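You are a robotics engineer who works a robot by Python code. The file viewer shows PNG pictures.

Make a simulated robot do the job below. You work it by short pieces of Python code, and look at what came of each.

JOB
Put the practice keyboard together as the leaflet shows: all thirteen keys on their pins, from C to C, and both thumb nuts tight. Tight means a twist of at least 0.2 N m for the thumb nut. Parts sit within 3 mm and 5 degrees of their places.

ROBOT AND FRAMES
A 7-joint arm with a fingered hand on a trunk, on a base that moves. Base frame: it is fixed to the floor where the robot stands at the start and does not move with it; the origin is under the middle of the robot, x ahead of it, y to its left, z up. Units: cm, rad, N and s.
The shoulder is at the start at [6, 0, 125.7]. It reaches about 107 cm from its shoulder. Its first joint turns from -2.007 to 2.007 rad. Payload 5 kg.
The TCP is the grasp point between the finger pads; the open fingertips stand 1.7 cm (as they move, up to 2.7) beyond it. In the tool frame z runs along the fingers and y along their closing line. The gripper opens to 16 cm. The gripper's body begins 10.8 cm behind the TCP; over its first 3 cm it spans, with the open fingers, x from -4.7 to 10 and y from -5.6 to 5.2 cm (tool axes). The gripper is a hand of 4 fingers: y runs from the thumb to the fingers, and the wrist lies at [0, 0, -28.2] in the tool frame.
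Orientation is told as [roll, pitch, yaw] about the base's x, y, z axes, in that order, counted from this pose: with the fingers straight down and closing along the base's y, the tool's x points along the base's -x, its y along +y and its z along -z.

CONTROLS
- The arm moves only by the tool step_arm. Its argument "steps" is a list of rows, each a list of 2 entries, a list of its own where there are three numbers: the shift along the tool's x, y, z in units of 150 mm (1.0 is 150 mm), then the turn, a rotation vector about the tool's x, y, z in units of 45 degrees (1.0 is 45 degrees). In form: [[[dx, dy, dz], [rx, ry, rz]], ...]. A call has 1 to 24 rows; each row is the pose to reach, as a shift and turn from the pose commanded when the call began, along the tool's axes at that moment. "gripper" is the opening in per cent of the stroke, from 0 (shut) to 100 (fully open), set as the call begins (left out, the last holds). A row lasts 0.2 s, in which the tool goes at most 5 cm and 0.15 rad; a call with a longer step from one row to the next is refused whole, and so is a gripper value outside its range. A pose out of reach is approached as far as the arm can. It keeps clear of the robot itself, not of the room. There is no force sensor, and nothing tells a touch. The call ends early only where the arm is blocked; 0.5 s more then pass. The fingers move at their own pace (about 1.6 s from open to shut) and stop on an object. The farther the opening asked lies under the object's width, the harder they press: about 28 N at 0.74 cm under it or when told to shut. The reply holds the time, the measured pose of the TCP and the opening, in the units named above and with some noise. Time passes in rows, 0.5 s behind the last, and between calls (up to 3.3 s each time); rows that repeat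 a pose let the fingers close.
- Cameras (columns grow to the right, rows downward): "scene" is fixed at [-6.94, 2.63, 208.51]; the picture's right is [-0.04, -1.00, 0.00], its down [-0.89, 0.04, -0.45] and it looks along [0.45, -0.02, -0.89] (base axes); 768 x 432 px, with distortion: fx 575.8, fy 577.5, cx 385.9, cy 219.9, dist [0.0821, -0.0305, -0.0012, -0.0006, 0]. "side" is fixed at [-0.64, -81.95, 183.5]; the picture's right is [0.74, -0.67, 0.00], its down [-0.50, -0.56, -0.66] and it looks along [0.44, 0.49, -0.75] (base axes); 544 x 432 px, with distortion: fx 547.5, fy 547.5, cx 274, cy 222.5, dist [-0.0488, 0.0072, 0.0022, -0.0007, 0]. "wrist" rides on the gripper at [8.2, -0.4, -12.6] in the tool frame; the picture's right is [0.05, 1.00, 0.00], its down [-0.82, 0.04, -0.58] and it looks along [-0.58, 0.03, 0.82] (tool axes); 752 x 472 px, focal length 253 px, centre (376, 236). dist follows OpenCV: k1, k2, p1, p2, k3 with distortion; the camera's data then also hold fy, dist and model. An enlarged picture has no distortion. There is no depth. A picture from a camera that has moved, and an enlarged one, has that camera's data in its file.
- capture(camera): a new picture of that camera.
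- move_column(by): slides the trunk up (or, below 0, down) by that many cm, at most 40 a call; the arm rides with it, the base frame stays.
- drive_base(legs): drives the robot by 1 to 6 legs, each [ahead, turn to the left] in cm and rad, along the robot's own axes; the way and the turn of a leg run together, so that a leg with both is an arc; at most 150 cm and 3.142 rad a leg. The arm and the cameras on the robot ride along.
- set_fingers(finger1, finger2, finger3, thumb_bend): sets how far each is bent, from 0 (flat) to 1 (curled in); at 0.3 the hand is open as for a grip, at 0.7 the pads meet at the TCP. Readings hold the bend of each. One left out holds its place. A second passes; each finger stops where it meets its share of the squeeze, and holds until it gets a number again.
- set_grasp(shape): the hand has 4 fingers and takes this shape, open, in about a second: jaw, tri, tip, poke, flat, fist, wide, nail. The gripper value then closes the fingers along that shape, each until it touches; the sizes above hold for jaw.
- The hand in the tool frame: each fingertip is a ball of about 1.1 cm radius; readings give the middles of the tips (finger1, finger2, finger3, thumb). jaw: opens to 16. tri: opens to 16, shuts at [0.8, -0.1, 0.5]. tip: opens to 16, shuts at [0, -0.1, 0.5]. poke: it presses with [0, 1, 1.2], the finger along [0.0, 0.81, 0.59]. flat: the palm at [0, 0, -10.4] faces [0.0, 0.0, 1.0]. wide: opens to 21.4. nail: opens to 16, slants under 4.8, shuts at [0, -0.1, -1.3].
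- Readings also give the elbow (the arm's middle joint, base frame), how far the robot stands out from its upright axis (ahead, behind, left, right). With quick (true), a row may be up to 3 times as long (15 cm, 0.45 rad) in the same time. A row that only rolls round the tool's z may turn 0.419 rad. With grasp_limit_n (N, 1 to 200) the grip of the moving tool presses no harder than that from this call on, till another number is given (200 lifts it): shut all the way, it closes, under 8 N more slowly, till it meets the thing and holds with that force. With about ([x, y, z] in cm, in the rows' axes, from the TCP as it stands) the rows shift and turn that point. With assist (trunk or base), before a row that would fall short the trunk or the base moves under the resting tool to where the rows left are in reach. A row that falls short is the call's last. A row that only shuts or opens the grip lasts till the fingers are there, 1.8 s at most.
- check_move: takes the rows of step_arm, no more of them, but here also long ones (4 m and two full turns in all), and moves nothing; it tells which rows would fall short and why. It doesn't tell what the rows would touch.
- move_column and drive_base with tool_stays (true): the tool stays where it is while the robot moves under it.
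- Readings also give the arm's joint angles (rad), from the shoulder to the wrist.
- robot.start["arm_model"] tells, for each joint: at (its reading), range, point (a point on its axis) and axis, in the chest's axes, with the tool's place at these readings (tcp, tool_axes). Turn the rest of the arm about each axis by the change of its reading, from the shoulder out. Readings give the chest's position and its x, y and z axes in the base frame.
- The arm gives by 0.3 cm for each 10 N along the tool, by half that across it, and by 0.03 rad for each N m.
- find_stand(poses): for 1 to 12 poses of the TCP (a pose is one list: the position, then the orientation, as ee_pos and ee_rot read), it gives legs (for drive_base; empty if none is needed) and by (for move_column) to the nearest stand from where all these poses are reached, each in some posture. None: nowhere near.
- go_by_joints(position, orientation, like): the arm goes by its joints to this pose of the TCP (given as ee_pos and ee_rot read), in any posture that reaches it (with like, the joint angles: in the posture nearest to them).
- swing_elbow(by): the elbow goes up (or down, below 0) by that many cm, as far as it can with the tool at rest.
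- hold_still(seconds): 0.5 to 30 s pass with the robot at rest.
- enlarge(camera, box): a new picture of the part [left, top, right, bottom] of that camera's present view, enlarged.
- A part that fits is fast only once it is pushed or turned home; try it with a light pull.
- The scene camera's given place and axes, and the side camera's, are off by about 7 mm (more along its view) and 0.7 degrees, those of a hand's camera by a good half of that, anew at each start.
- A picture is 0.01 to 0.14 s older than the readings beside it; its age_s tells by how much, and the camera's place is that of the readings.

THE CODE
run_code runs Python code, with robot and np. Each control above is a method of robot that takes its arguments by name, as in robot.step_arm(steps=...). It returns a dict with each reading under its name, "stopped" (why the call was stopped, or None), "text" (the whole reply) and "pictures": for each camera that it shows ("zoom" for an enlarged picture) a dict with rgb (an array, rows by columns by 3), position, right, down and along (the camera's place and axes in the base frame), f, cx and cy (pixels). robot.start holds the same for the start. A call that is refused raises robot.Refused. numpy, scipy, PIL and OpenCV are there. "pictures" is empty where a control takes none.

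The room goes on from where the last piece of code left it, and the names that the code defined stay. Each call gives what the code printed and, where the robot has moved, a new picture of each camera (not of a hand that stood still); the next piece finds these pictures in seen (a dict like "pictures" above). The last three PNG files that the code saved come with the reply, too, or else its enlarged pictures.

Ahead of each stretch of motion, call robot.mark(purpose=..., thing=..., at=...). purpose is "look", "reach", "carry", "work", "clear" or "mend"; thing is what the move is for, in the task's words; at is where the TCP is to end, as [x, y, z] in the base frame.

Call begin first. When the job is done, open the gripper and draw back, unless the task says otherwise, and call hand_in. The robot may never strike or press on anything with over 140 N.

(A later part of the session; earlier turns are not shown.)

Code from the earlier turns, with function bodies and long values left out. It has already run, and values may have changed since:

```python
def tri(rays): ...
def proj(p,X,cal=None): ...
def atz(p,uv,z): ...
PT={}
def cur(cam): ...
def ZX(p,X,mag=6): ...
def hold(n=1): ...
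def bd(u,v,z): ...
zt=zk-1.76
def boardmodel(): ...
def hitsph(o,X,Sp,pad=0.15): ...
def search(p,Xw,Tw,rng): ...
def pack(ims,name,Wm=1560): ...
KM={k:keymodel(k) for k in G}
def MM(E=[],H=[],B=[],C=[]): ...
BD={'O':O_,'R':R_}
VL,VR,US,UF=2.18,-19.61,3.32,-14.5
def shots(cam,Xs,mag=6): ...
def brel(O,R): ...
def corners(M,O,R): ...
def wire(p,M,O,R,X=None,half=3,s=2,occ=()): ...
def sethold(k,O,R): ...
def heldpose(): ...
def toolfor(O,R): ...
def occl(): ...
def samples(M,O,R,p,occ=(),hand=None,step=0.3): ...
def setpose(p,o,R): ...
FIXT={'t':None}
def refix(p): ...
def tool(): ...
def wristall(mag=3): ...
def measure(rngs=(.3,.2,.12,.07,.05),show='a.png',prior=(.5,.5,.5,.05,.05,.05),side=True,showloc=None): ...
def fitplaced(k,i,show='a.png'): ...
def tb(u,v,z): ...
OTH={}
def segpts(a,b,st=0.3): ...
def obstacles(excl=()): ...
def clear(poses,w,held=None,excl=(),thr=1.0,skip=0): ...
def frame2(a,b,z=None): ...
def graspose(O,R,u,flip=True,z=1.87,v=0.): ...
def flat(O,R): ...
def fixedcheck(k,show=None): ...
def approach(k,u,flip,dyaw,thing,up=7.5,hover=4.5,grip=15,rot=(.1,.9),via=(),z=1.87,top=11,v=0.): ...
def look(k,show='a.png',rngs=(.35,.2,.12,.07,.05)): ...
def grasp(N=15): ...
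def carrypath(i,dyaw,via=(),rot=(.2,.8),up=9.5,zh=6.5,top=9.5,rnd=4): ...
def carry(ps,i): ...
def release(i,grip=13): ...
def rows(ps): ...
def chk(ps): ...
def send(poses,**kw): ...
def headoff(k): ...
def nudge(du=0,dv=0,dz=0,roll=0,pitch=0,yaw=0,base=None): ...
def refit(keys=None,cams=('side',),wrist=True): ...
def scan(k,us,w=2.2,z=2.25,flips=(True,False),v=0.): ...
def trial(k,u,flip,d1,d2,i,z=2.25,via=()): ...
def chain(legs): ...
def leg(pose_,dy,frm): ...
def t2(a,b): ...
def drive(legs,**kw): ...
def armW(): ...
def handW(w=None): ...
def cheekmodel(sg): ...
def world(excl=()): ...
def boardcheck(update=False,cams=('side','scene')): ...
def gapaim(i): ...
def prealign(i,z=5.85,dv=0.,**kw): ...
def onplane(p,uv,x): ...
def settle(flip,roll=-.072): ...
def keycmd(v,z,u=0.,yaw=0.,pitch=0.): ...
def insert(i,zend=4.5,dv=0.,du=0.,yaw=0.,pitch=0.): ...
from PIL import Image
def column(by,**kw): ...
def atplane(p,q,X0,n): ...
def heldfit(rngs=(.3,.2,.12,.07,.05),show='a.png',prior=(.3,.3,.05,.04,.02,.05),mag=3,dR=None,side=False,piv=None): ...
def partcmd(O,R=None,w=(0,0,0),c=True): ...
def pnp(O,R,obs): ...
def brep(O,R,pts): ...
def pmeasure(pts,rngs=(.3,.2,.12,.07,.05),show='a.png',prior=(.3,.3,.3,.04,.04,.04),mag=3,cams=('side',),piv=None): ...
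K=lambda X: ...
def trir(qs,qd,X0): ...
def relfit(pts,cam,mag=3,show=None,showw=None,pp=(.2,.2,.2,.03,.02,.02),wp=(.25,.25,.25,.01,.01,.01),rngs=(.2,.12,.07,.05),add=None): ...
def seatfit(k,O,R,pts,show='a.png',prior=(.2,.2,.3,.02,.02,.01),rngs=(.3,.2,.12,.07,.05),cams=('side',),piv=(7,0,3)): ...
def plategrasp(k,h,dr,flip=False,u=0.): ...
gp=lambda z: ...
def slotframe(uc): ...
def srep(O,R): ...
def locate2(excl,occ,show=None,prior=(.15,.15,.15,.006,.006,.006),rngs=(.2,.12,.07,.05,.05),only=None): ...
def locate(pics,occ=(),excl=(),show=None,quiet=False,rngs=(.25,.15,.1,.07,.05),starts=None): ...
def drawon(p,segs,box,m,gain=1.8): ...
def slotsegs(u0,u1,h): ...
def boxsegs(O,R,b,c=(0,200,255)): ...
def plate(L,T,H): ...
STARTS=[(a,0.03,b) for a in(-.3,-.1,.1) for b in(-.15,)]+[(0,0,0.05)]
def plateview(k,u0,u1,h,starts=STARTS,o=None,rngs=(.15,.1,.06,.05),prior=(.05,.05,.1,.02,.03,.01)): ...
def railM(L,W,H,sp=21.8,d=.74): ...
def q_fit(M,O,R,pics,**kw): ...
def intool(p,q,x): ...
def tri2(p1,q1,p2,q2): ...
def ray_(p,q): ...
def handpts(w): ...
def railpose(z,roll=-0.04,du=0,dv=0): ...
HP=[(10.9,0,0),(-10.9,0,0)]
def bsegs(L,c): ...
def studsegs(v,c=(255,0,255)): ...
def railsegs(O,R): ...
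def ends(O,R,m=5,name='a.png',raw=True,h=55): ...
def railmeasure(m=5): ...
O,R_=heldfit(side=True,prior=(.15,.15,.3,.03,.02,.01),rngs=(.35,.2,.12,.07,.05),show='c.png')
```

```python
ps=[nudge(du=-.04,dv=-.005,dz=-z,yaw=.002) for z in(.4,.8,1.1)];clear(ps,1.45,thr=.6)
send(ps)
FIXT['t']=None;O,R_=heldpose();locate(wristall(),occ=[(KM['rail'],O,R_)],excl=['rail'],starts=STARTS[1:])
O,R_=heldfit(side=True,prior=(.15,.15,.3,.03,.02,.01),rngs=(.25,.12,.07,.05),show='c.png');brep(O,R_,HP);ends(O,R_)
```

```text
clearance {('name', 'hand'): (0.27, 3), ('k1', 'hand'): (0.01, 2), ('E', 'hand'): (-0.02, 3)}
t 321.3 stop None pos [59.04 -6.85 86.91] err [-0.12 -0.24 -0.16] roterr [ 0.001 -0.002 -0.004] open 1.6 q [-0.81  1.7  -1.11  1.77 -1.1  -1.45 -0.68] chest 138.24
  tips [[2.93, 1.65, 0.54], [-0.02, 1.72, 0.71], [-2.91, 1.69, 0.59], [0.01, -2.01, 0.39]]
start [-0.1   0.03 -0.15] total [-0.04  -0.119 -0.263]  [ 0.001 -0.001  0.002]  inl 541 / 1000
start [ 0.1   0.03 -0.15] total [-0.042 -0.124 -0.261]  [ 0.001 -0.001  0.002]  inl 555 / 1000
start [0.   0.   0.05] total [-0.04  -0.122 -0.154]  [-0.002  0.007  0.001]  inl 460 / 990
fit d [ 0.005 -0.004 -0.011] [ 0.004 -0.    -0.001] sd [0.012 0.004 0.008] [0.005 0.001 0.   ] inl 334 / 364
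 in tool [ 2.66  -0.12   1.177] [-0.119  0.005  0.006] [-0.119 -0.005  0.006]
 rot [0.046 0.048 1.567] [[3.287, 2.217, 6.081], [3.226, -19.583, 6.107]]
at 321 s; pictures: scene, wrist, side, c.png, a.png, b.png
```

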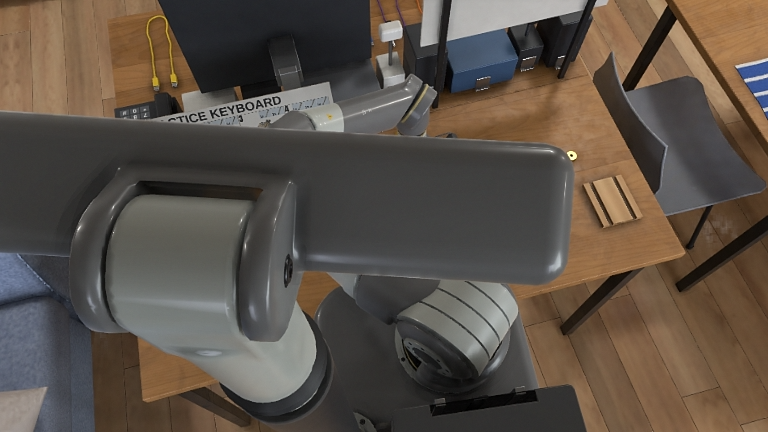

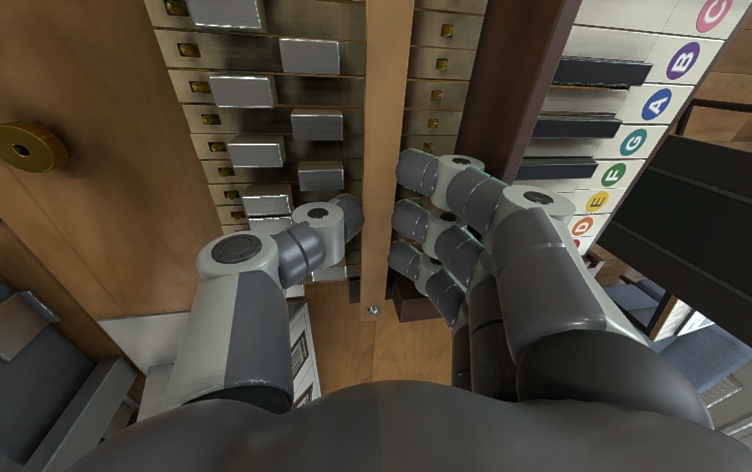

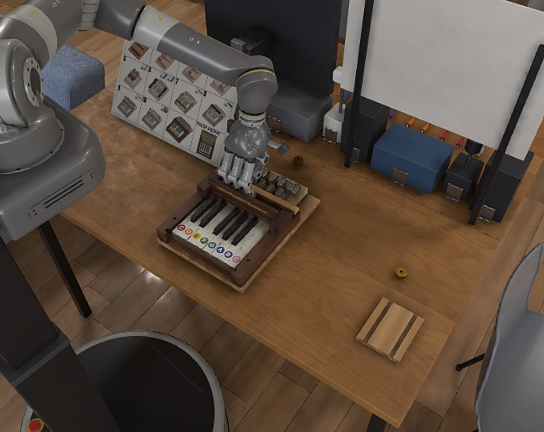

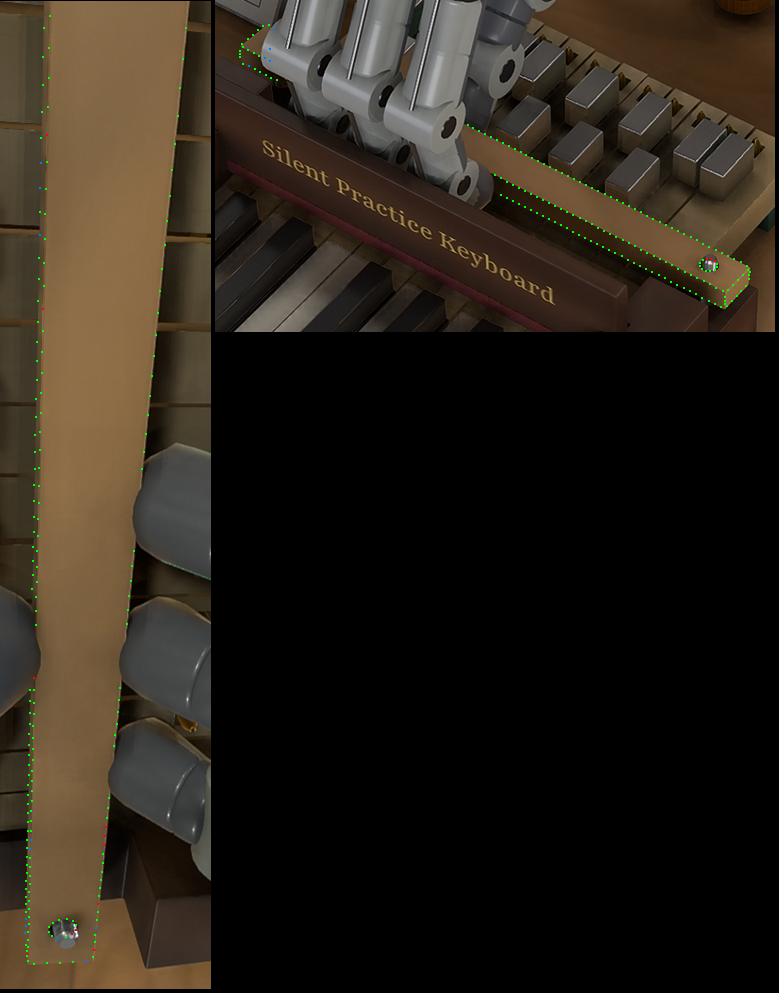

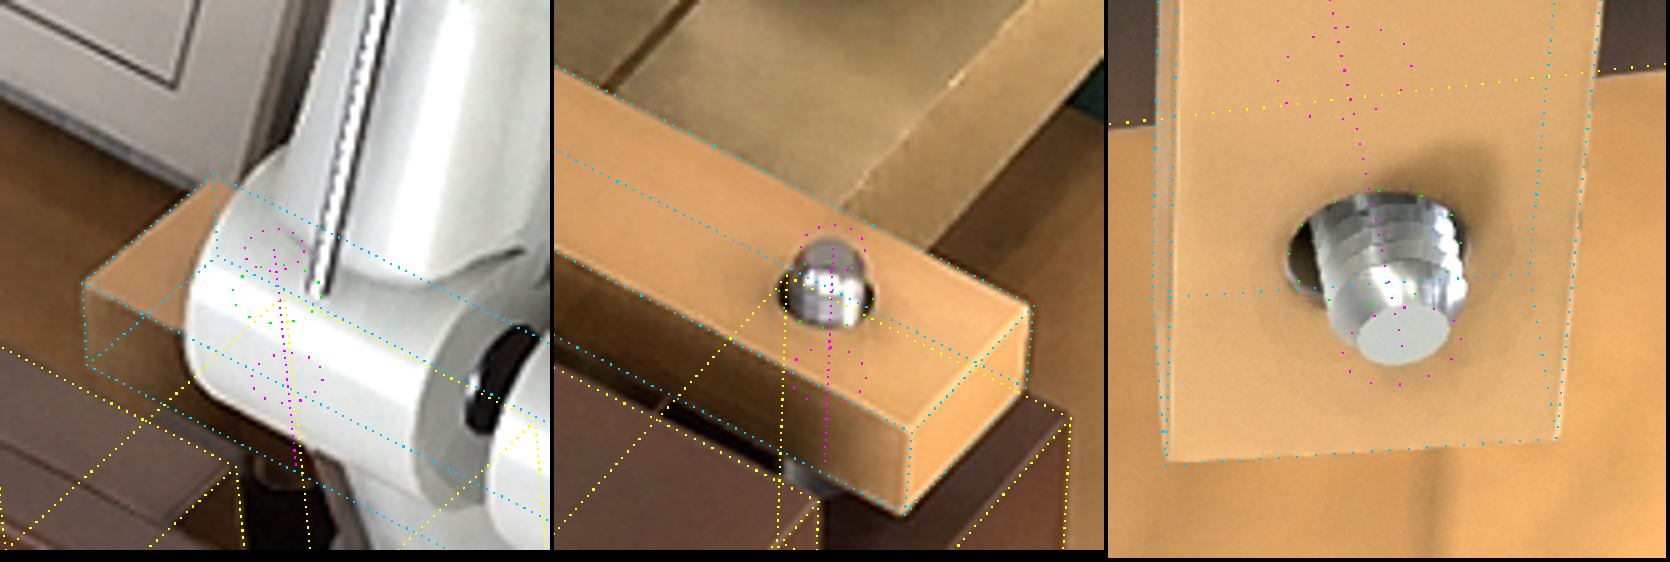

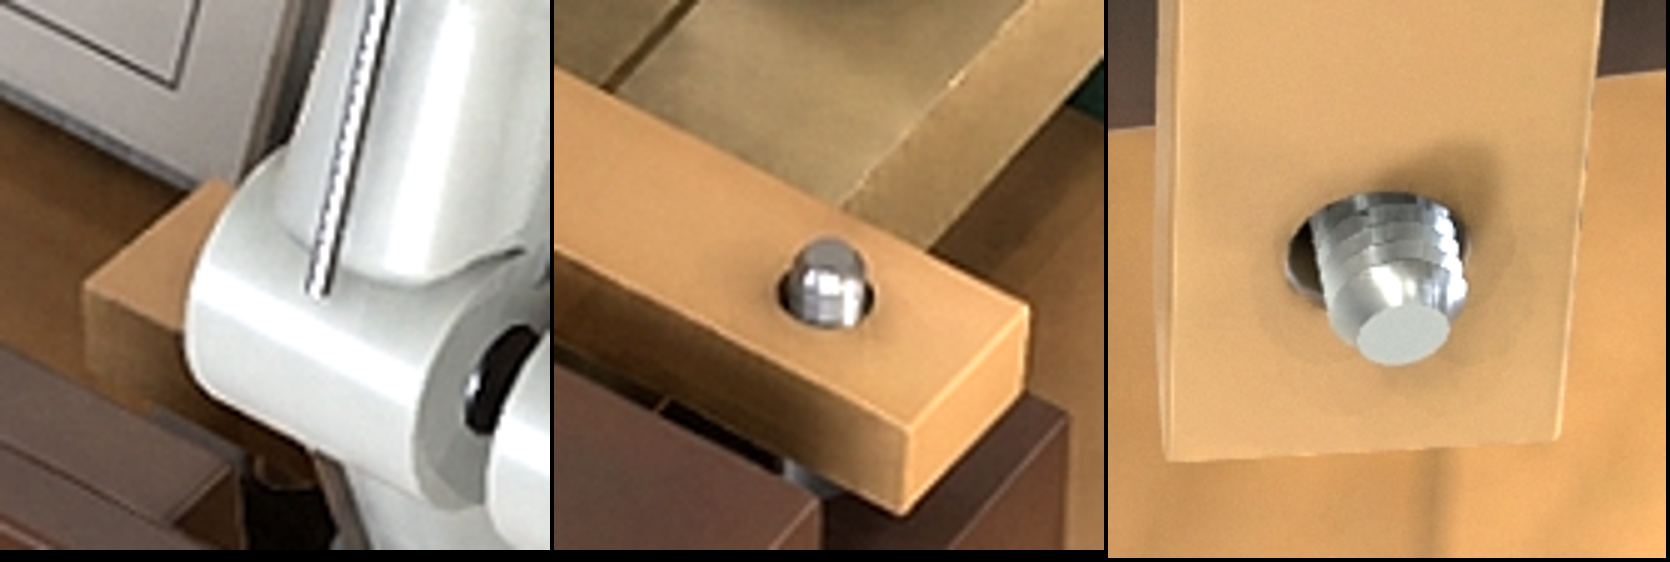

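```python
send([nudge(du=.035,dv=-.01,dz=-.06,yaw=.004),nudge(du=.035,dv=-.01,dz=-.24,yaw=.004)])
FIXT['t']=None;O,R_=heldpose();locate(wristall(),occ=[(KM['rail'],O,R_)],excl=['rail'],starts=STARTS[1:])
O,R_=heldfit(side=True,prior=(.15,.15,.3,.03,.02,.01),rngs=(.25,.12,.07,.05),show='c.png');brep(O,R_,HP);ends(O,R_)
```

```text
t 321.9 stop None pos [59.14 -6.69 86.98] err [-0.06 -0.08  0.16] roterr [ 0.003 -0.004 -0.009] open 1.57 q [-0.81  1.7  -1.11  1.77 -1.09 -1.45 -0.68] chest 138.24
  tips [[2.93, 1.65, 0.54], [-0.02, 1.72, 0.71], [-2.91, 1.69, 0.59], [0.0, -1.9, 0.27]]
start [-0.1   0.03 -0.15] total [ 0.052  0.035 -0.074]  [0.001 0.    0.002]  inl 536 / 986
start [ 0.1   0.03 -0.15] total [ 0.055  0.033 -0.075]  [0.    0.001 0.003]  inl 552 / 986
start [0.   0.   0.05] total [ 0.052  0.032 -0.071]  [0.001 0.    0.003]  inl 551 / 988
fit d [0.017 0.031 0.009] [-0.009  0.001 -0.001] sd [0.012 0.004 0.008] [0.005 0.001 0.   ] inl 333 / 366
 in tool [ 2.644 -0.096  1.168] [-0.128  0.003  0.005] [-0.128 -0.003  0.005]
 rot [0.035 0.036 1.565] [[3.333, 2.208, 5.984], [3.209, -19.591, 5.997]]
at 322 s; pictures: scene, wrist, side, c.png, a.png, b.png
```

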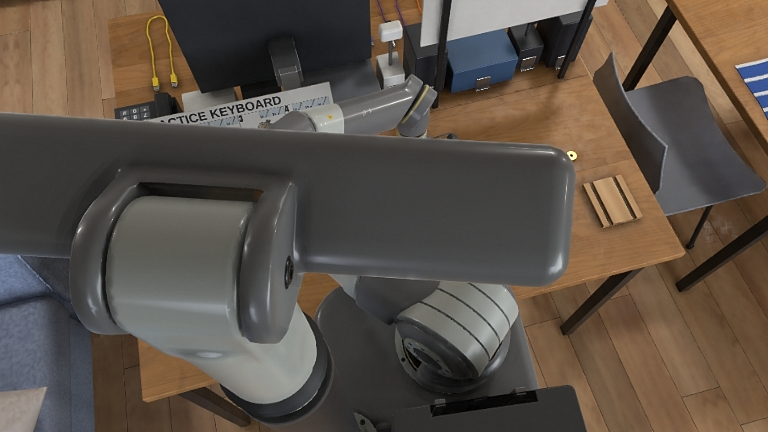

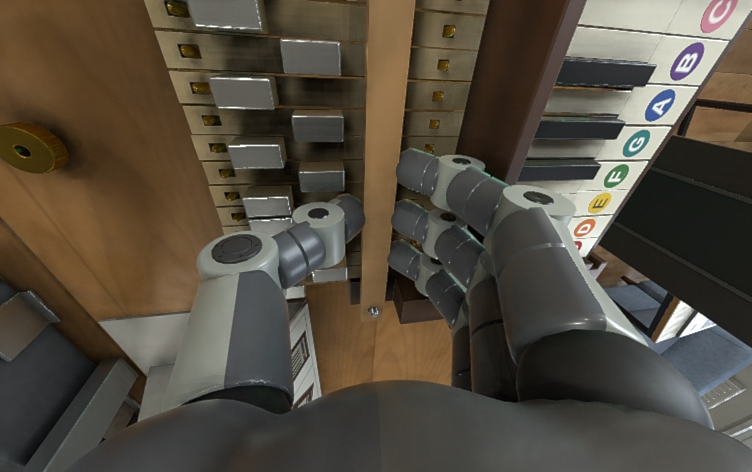

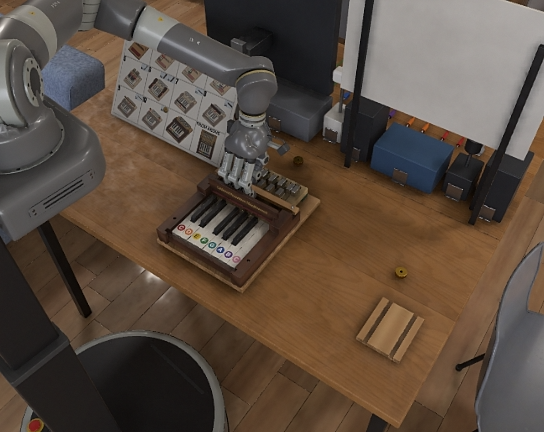

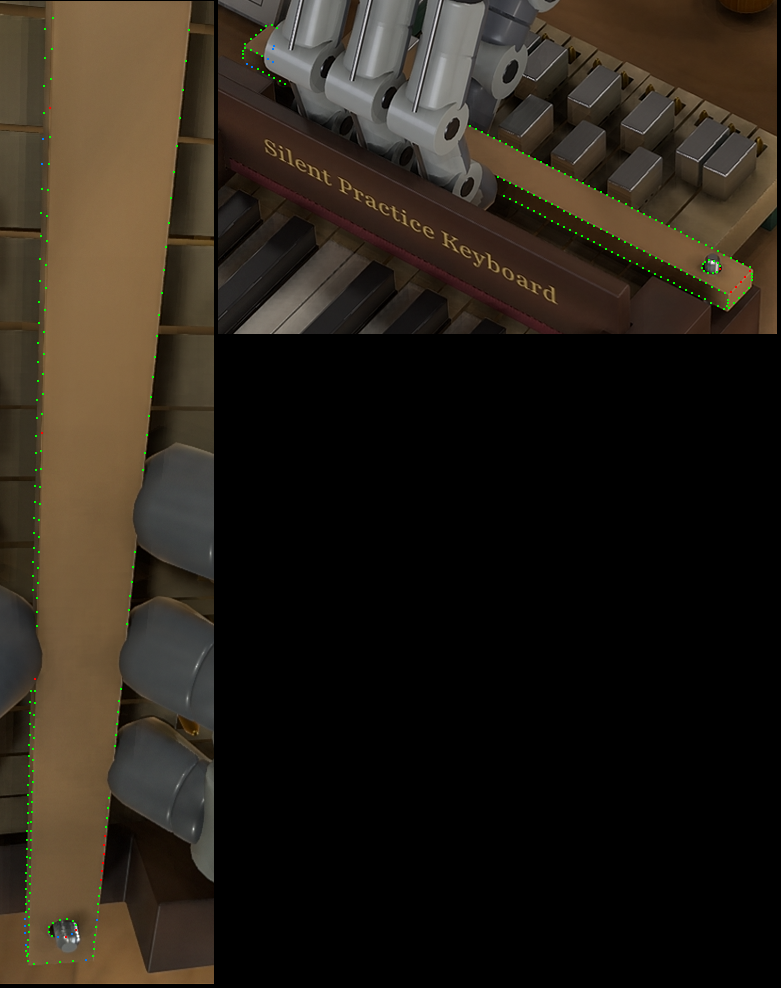

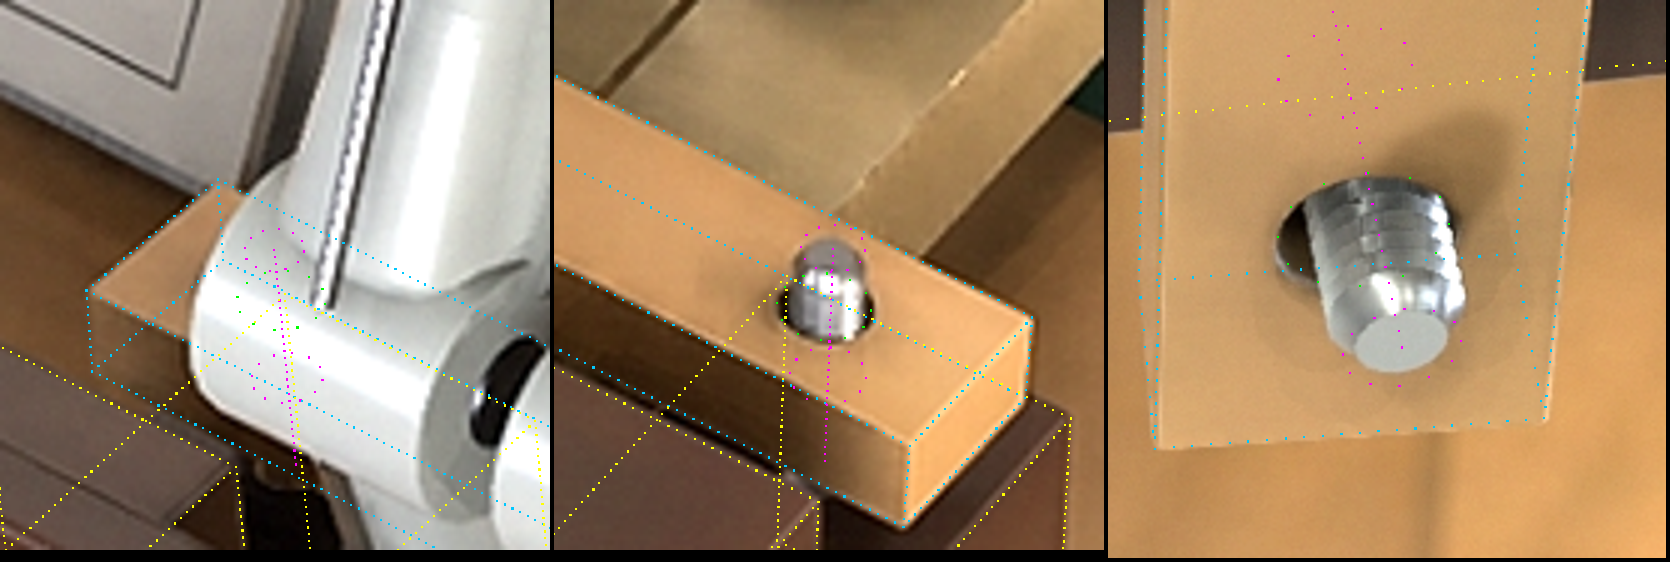

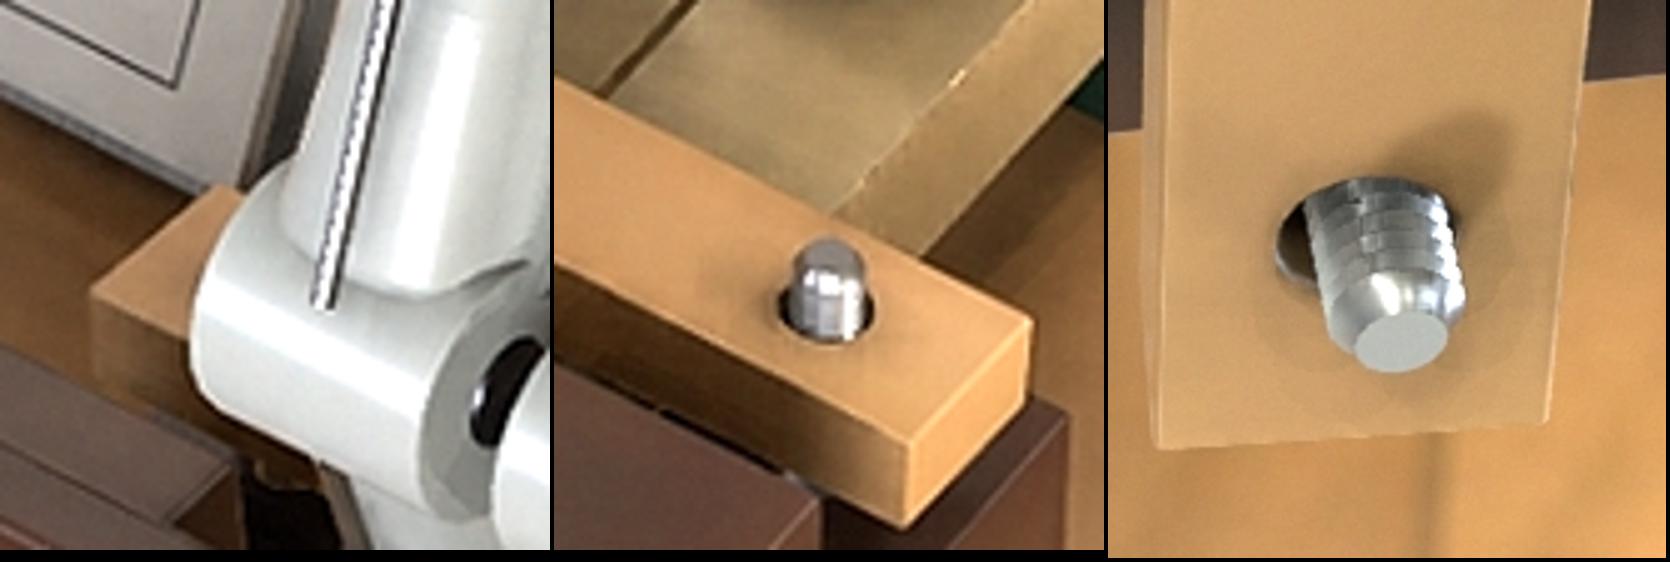

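```python
robot.mark(purpose='clear',thing='rail bar',at=list(map(float,bd(4.5,-6,13))))
send(hold(1),gripper=13.5)
FIXT['t']=None;O,R_=railpose(5.02,0);locate(wristall(),occ=[(KM['rail'],O,R_)],excl=['rail'],starts=STARTS[1:]);ends(O,R_)
```

```text
t 323.0 stop None pos [59.18 -6.76 86.98] err [-0.02 -0.15  0.16] roterr [ 0.001 -0.    -0.009] open 2.13 q [-0.81  1.7  -1.11  1.76 -1.1  -1.45 -0.68] chest 138.23
  tips [[3.04, 2.07, 0.65], [-0.03, 1.86, 0.56], [-3.02, 2.0, 0.58], [0.01, -1.99, 0.27]]
start [-0.1   0.03 -0.15] total [ 0.023 -0.044  0.073]  [ 0.001 -0.     0.001]  inl 550 / 998
start [ 0.1   0.03 -0.15] total [ 0.018 -0.021  0.009]  [-0.003 -0.006 -0.001]  inl 412 / 996
start [0.   0.   0.05] total [ 0.035 -0.046  0.061]  [0.001 0.001 0.002]  inl 527 / 996
at 323 s; pictures: scene, wrist, side, a.png, b.png
```

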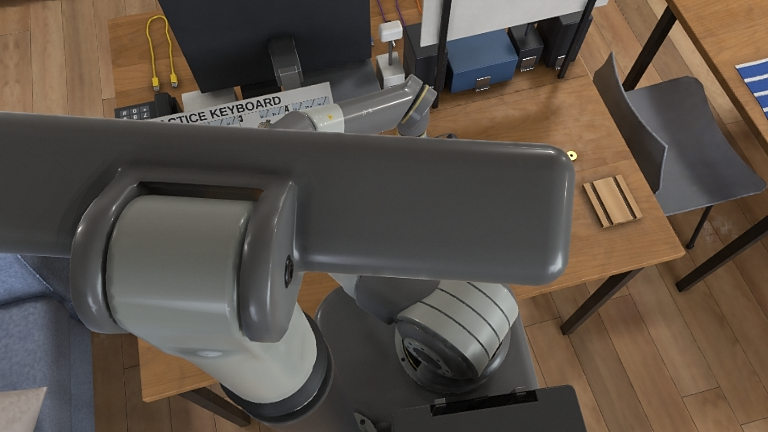

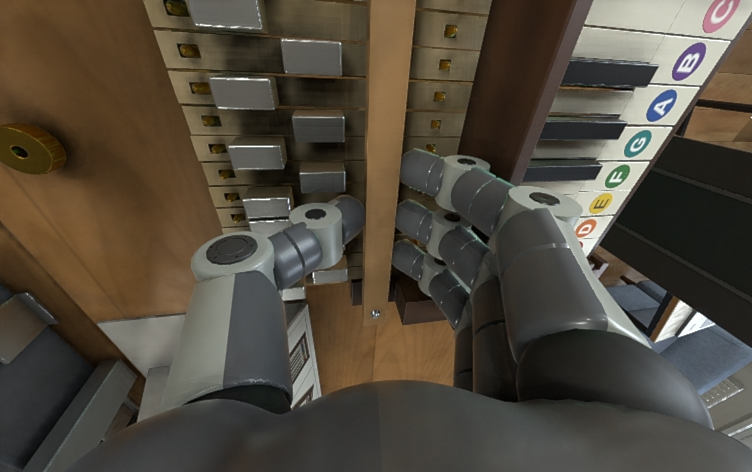

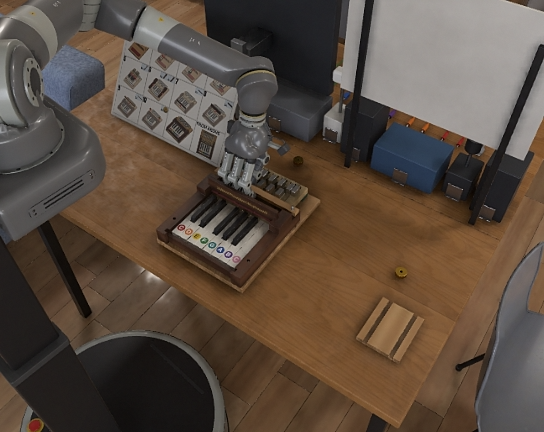

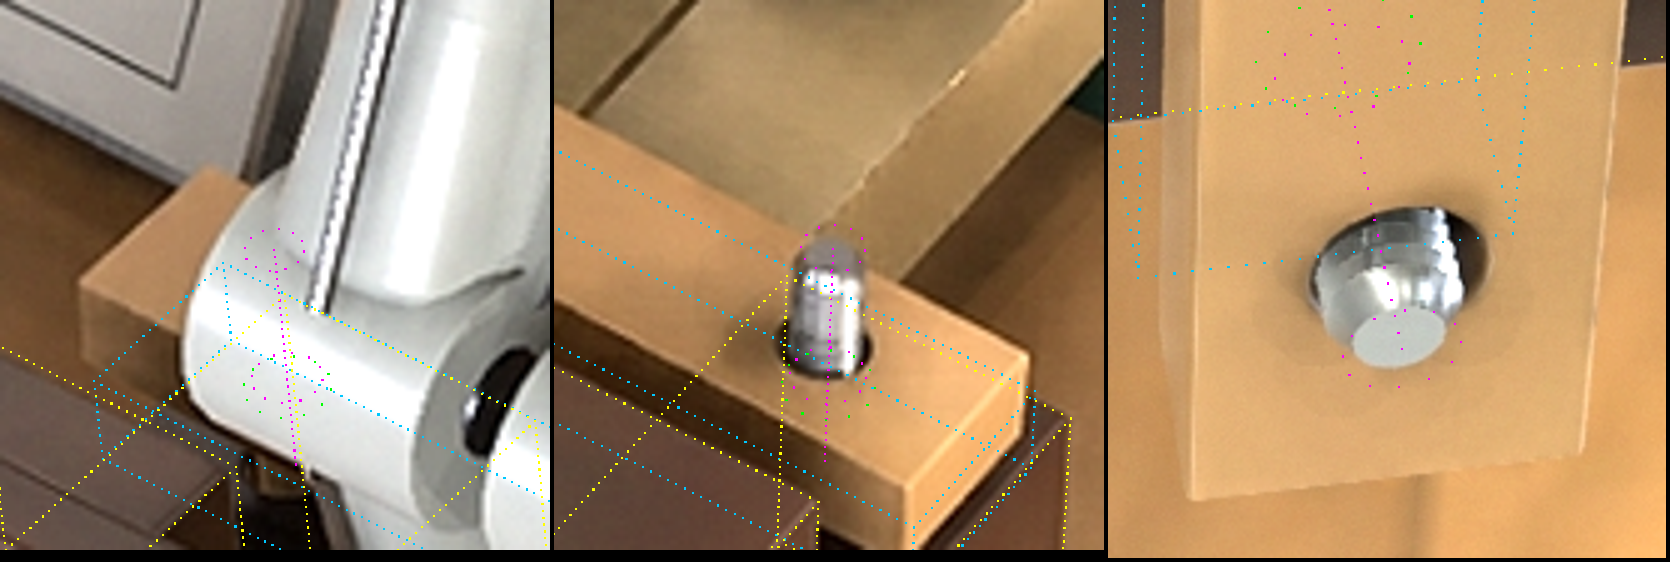

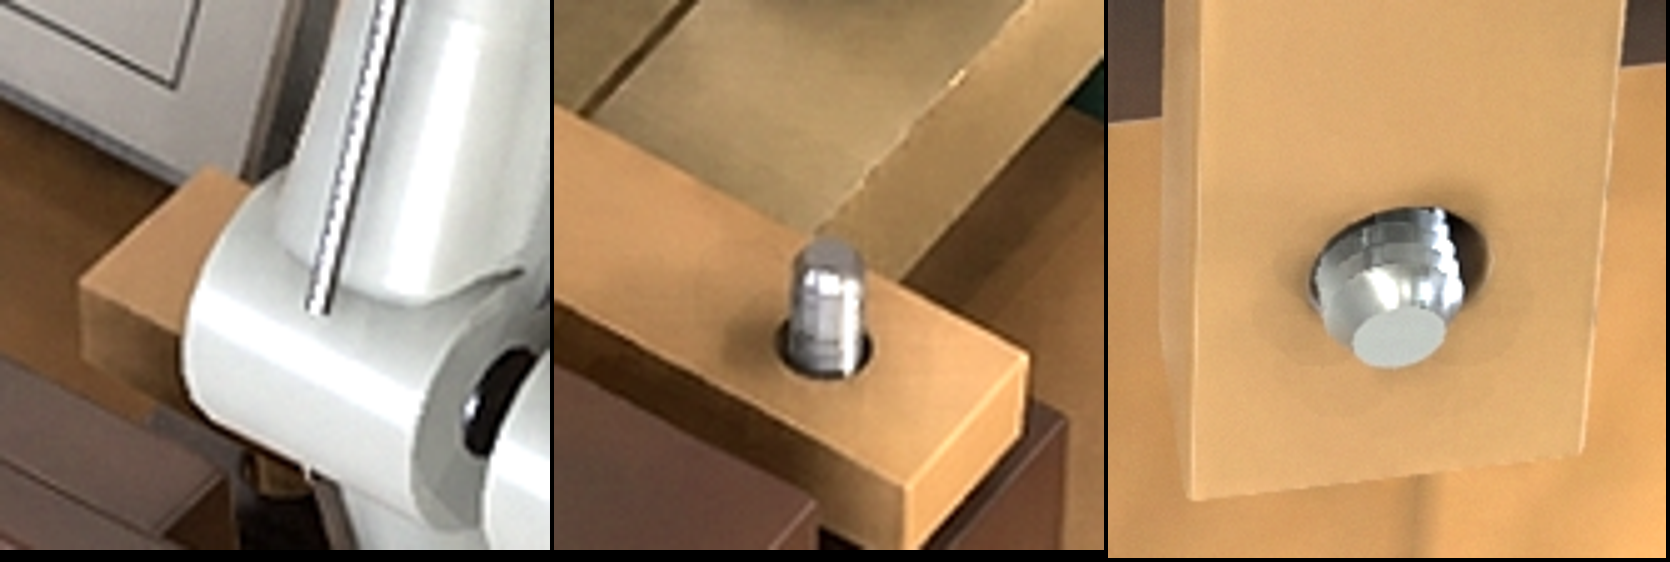

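```python
send([nudge(du=.06,dz=.3),nudge(du=.18,dz=.6)])
FIXT['t']=None;O,R_=railpose(5.02,0);locate(wristall(),occ=[(KM['rail'],O,R_)],excl=['rail'],starts=STARTS[1:]);ends(O,R_)
```

```text
t 324.1 stop None pos [59.26 -6.6  87.37] err [-0.12 -0.04 -0.05] roterr [ 0.001 -0.002 -0.009] open 2.17 q [-0.81  1.71 -1.12  1.76 -1.09 -1.47 -0.67] chest 138.39
  tips [[2.98, 1.95, 0.72], [-0.08, 2.11, 0.58], [-3.04, 2.09, 0.59], [0.02, -2.64, 0.52]]
start [-0.1   0.03 -0.15] total [-0.049  0.072  0.056]  [ 0.001 -0.     0.003]  inl 567 / 1010
start [ 0.1   0.03 -0.15] total [-0.07   0.085 -0.002]  [-0.003 -0.008  0.001]  inl 501 / 1011
start [0.   0.   0.05] total [-0.05   0.07   0.061]  [ 0.001 -0.     0.003]  inl 561 / 1010
at 324 s; pictures: scene, wrist, side, a.png, b.png
```

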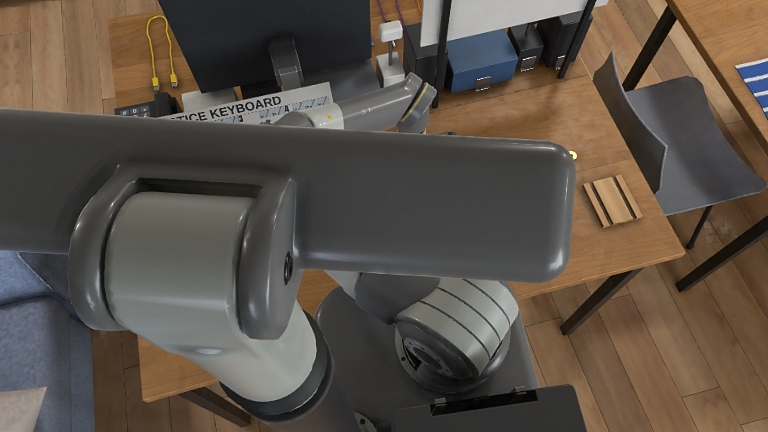

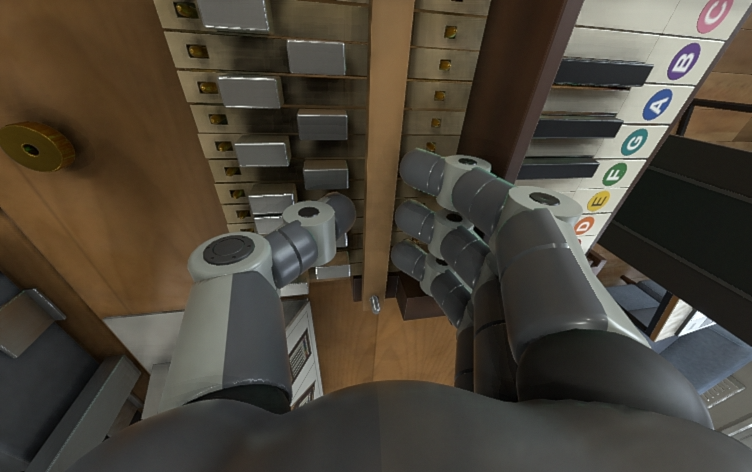

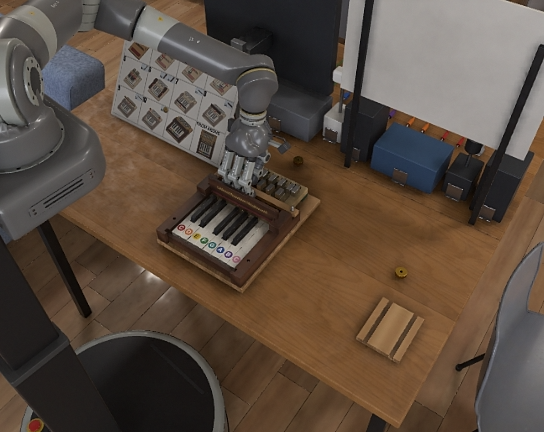

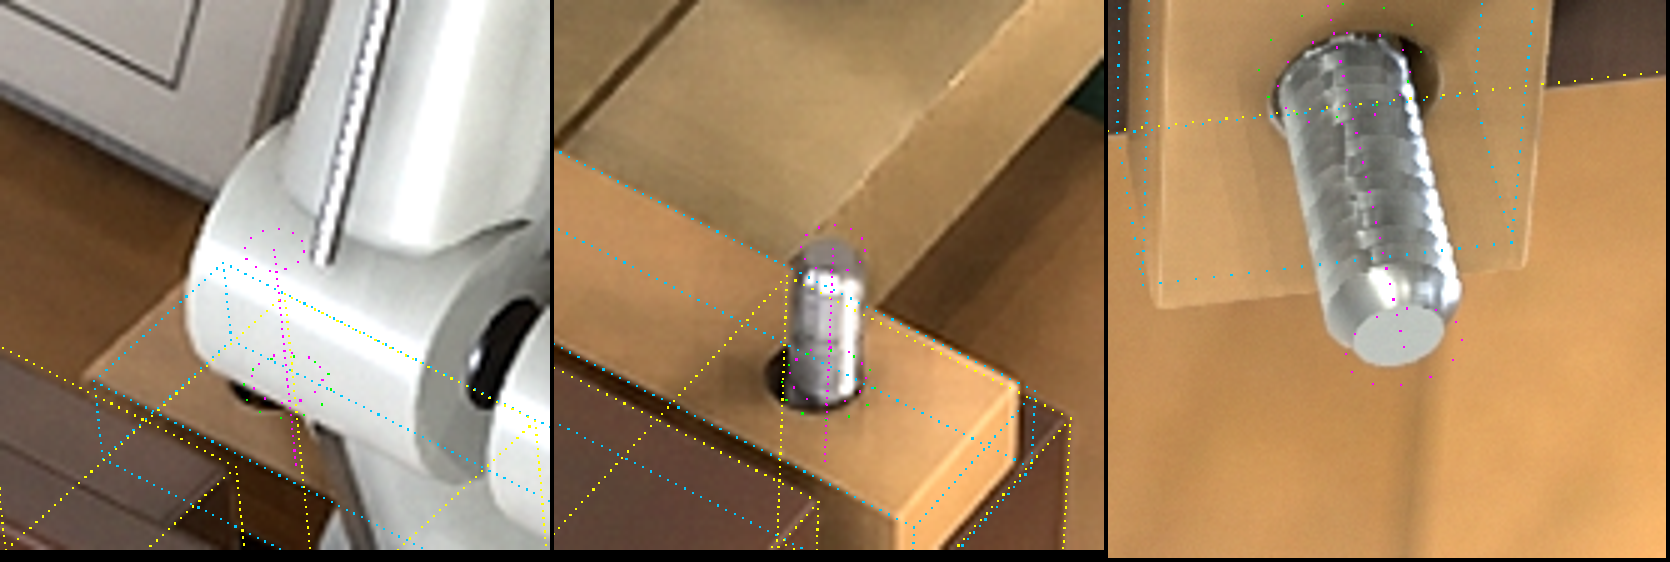

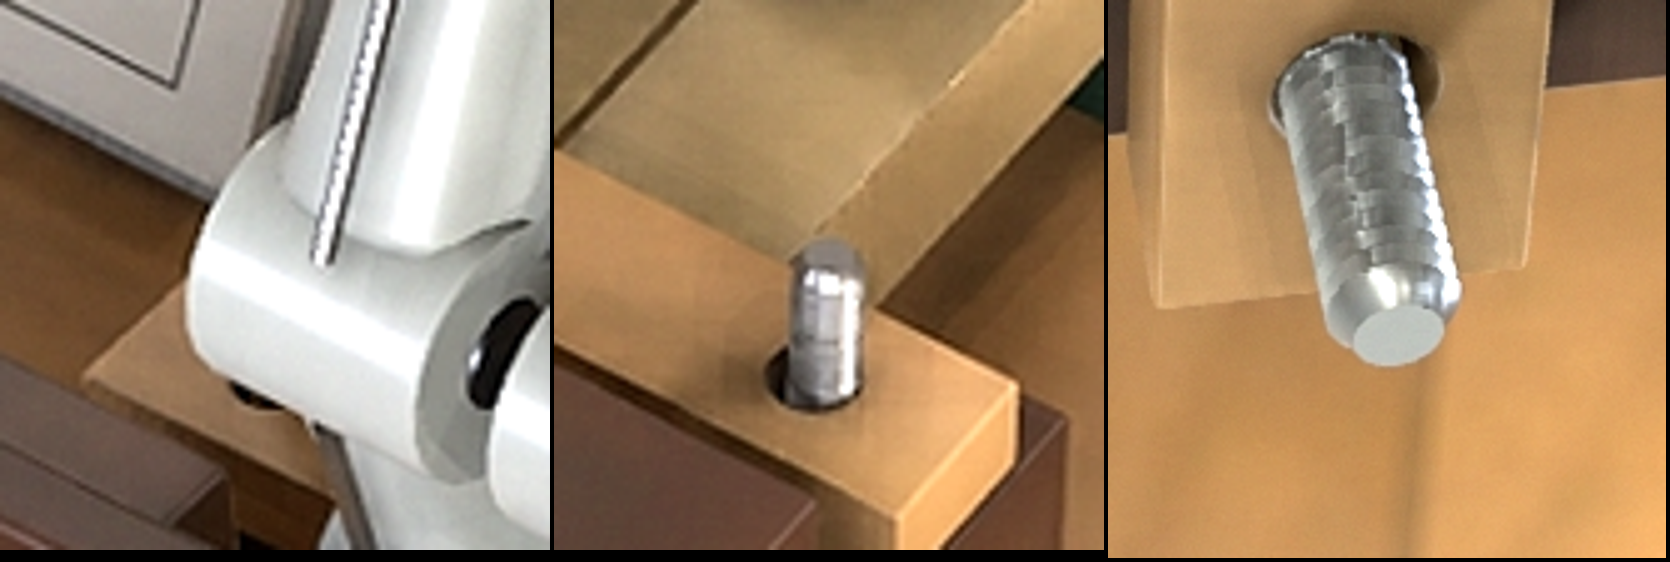

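```python
O,R_=seatfit('rail',*railpose(5.02,0,-.04,.06),HP,piv=(0,0,0),prior=(.1,.1,.2,.02,.01,.005),show='c.png')
print(KM['nut']['B'],KM['nut'].keys(),{k:(v[0] if isinstance(v,tuple) else v) for k,v in OTH.items()},PT['n1'],PT['n2'])
X1=np.r_[PT['n1'][:2],zt+1];X2=np.r_[PT['n2'][:2],zt+1]
zw=refix(ZX(cur('wrist'),X1,6));zs1=ZX(cur('side'),X1,6);zs2=ZX(cur('side'),X2,6);zc2=ZX(cur('scene'),X2,6)
def crop(p,X,h,m):
    c=proj(p,X[None])[0];b=[int(c[0]-h),int(c[1]-h),int(c[0]+h),int(c[1]+h)];print(b,m);return drawon(p,[],b,m,gain=1.6)
Image.fromarray(np.clip(zw['rgb']*1.5,0,255).astype(np.uint8)).save('a.png')
pack([crop(zs1,X1,50,5),crop(zs2,X2,55,5),crop(zc2,X2,50,5)],'b.png',1700)
```

```text
cam start [-0.05  0.07  0.06] total [-0.052  0.075  0.06 ]  [ 0.    -0.001  0.002]  inl 542 / 1010
fit d [0.019 0.044 0.118] [ 0.003  0.002 -0.002] sd [0.011 0.006 0.007] [0.007 0.001 0.   ] inl 312 / 365
 rot [0.001 0.004 1.568] [[3.262, 2.264, 5.115], [3.211, -19.536, 5.16]]
[((-1.45, 1.45), (-1.45, 1.45), (0, 1.6))] dict_keys(['E', 'H', 'B', 'C']) {'rack': array([ 0.   ,  0.   , 79.911]), 'n1': array([78.979, -4.672, 79.911]), 'n2': array([ 70.338, -47.615,  79.911])} [78.979 -4.672 81.448] [ 70.338 -47.615  81.5  ]
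[221, 168, 321, 268] 5
[215, 162, 325, 272] 5
[336, 167, 436, 267] 5
at 324 s; pictures: c.png, a.png, b.png
```

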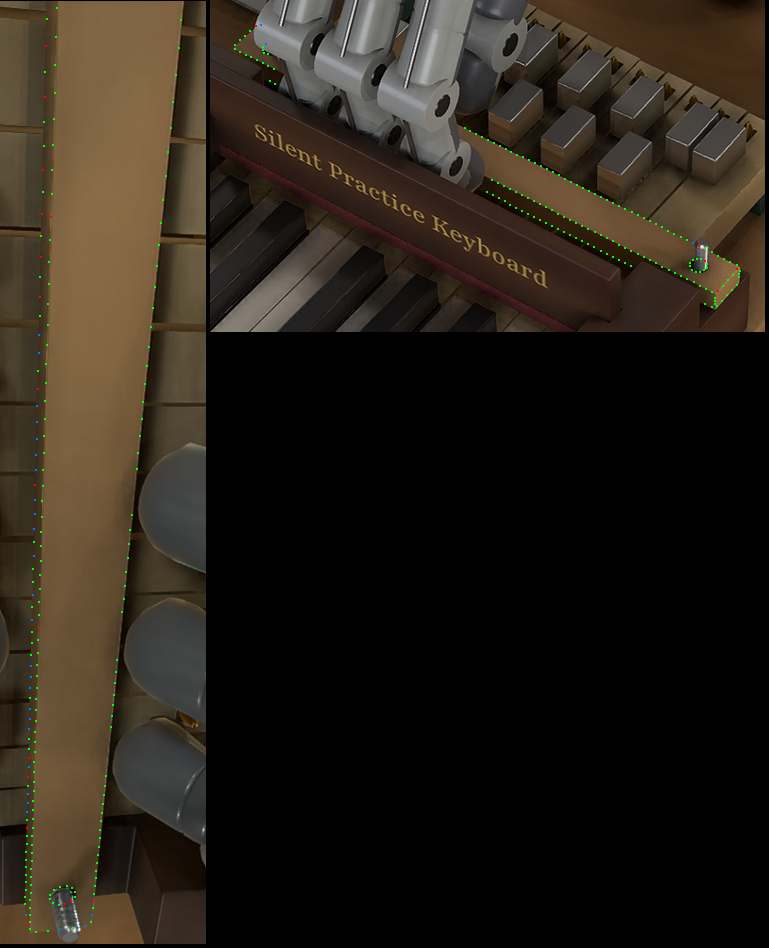

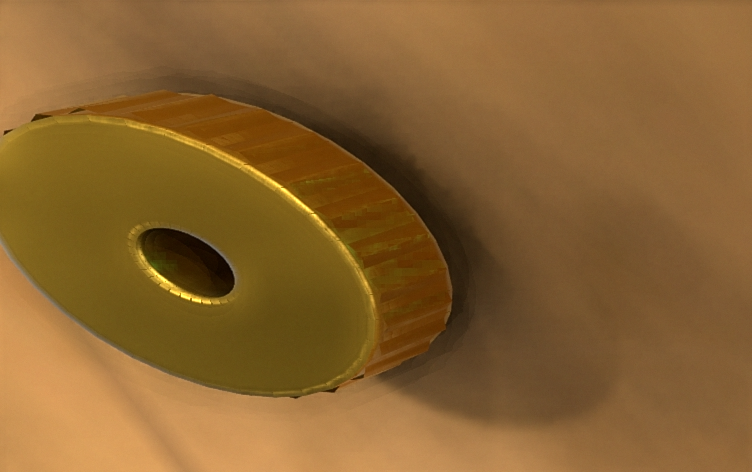

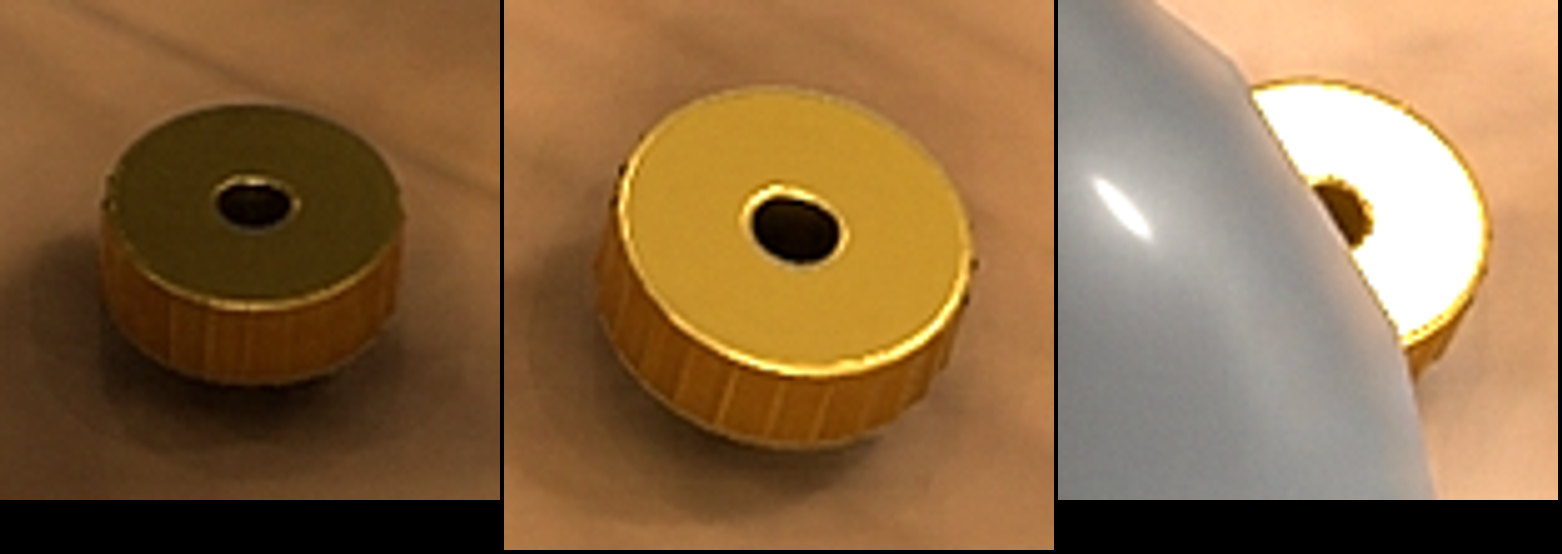

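```python
X,e=tri([ray_(zw,(183,263)),ray_(zs1,(221+256/5,168+204/5))]);print(X-[0,0,zt],e,brel(X,BD['R'])[0])
h=X[2]
for nm,p,q in [('w',zw,[(80,115),(230,155),(350,260),(378,320),(300,394),(100,340),(0,235)]),('s',zs1,[(221+x/5,168+y/5) for x,y in[(102,207),(404,210),(256,103),(256,310)]])]:
    print(nm,[np.linalg.norm(atz(p,a,h)[:2]-X[:2]).round(2) for a in q])
print('hole',[np.linalg.norm(atz(zw,a,h)[:2]-X[:2]).round(2) for a in[(127,235),(240,285),(140,240),(235,282)]])
# bottom rim
for p,q in[(zs1,(221+256/5,168+387/5)),(zw,(452,290)),(zw,(350,152))]:
    zz=np.linspace(zt,h,200);r=[np.linalg.norm(atz(p,q,z)[:2]-X[:2]) for z in zz];print((zz[np.argmin(np.abs(np.array(r)-1.48))]-zt).round(2))
X2=atz(zs2,(215+(796-504)/5,162+226/5),h);print(X2,atz(zc2,(336+(1333-1058)/5,167+213/5),h))
N1=X.copy();N2=X2.copy()
Xl=bd(US,VL,7.5);print(Xl,bd(US,VR,7.5))
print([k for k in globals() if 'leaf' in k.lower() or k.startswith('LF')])
```

```text
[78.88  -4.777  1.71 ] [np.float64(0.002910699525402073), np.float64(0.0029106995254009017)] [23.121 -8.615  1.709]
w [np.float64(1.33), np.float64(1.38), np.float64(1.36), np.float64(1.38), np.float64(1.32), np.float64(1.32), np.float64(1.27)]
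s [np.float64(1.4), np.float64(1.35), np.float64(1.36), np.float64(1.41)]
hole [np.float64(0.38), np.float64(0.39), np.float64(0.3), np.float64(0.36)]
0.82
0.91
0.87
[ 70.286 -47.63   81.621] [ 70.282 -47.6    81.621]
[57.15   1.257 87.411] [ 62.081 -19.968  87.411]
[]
at 324 s; pictures: none, as the robot has not moved
```

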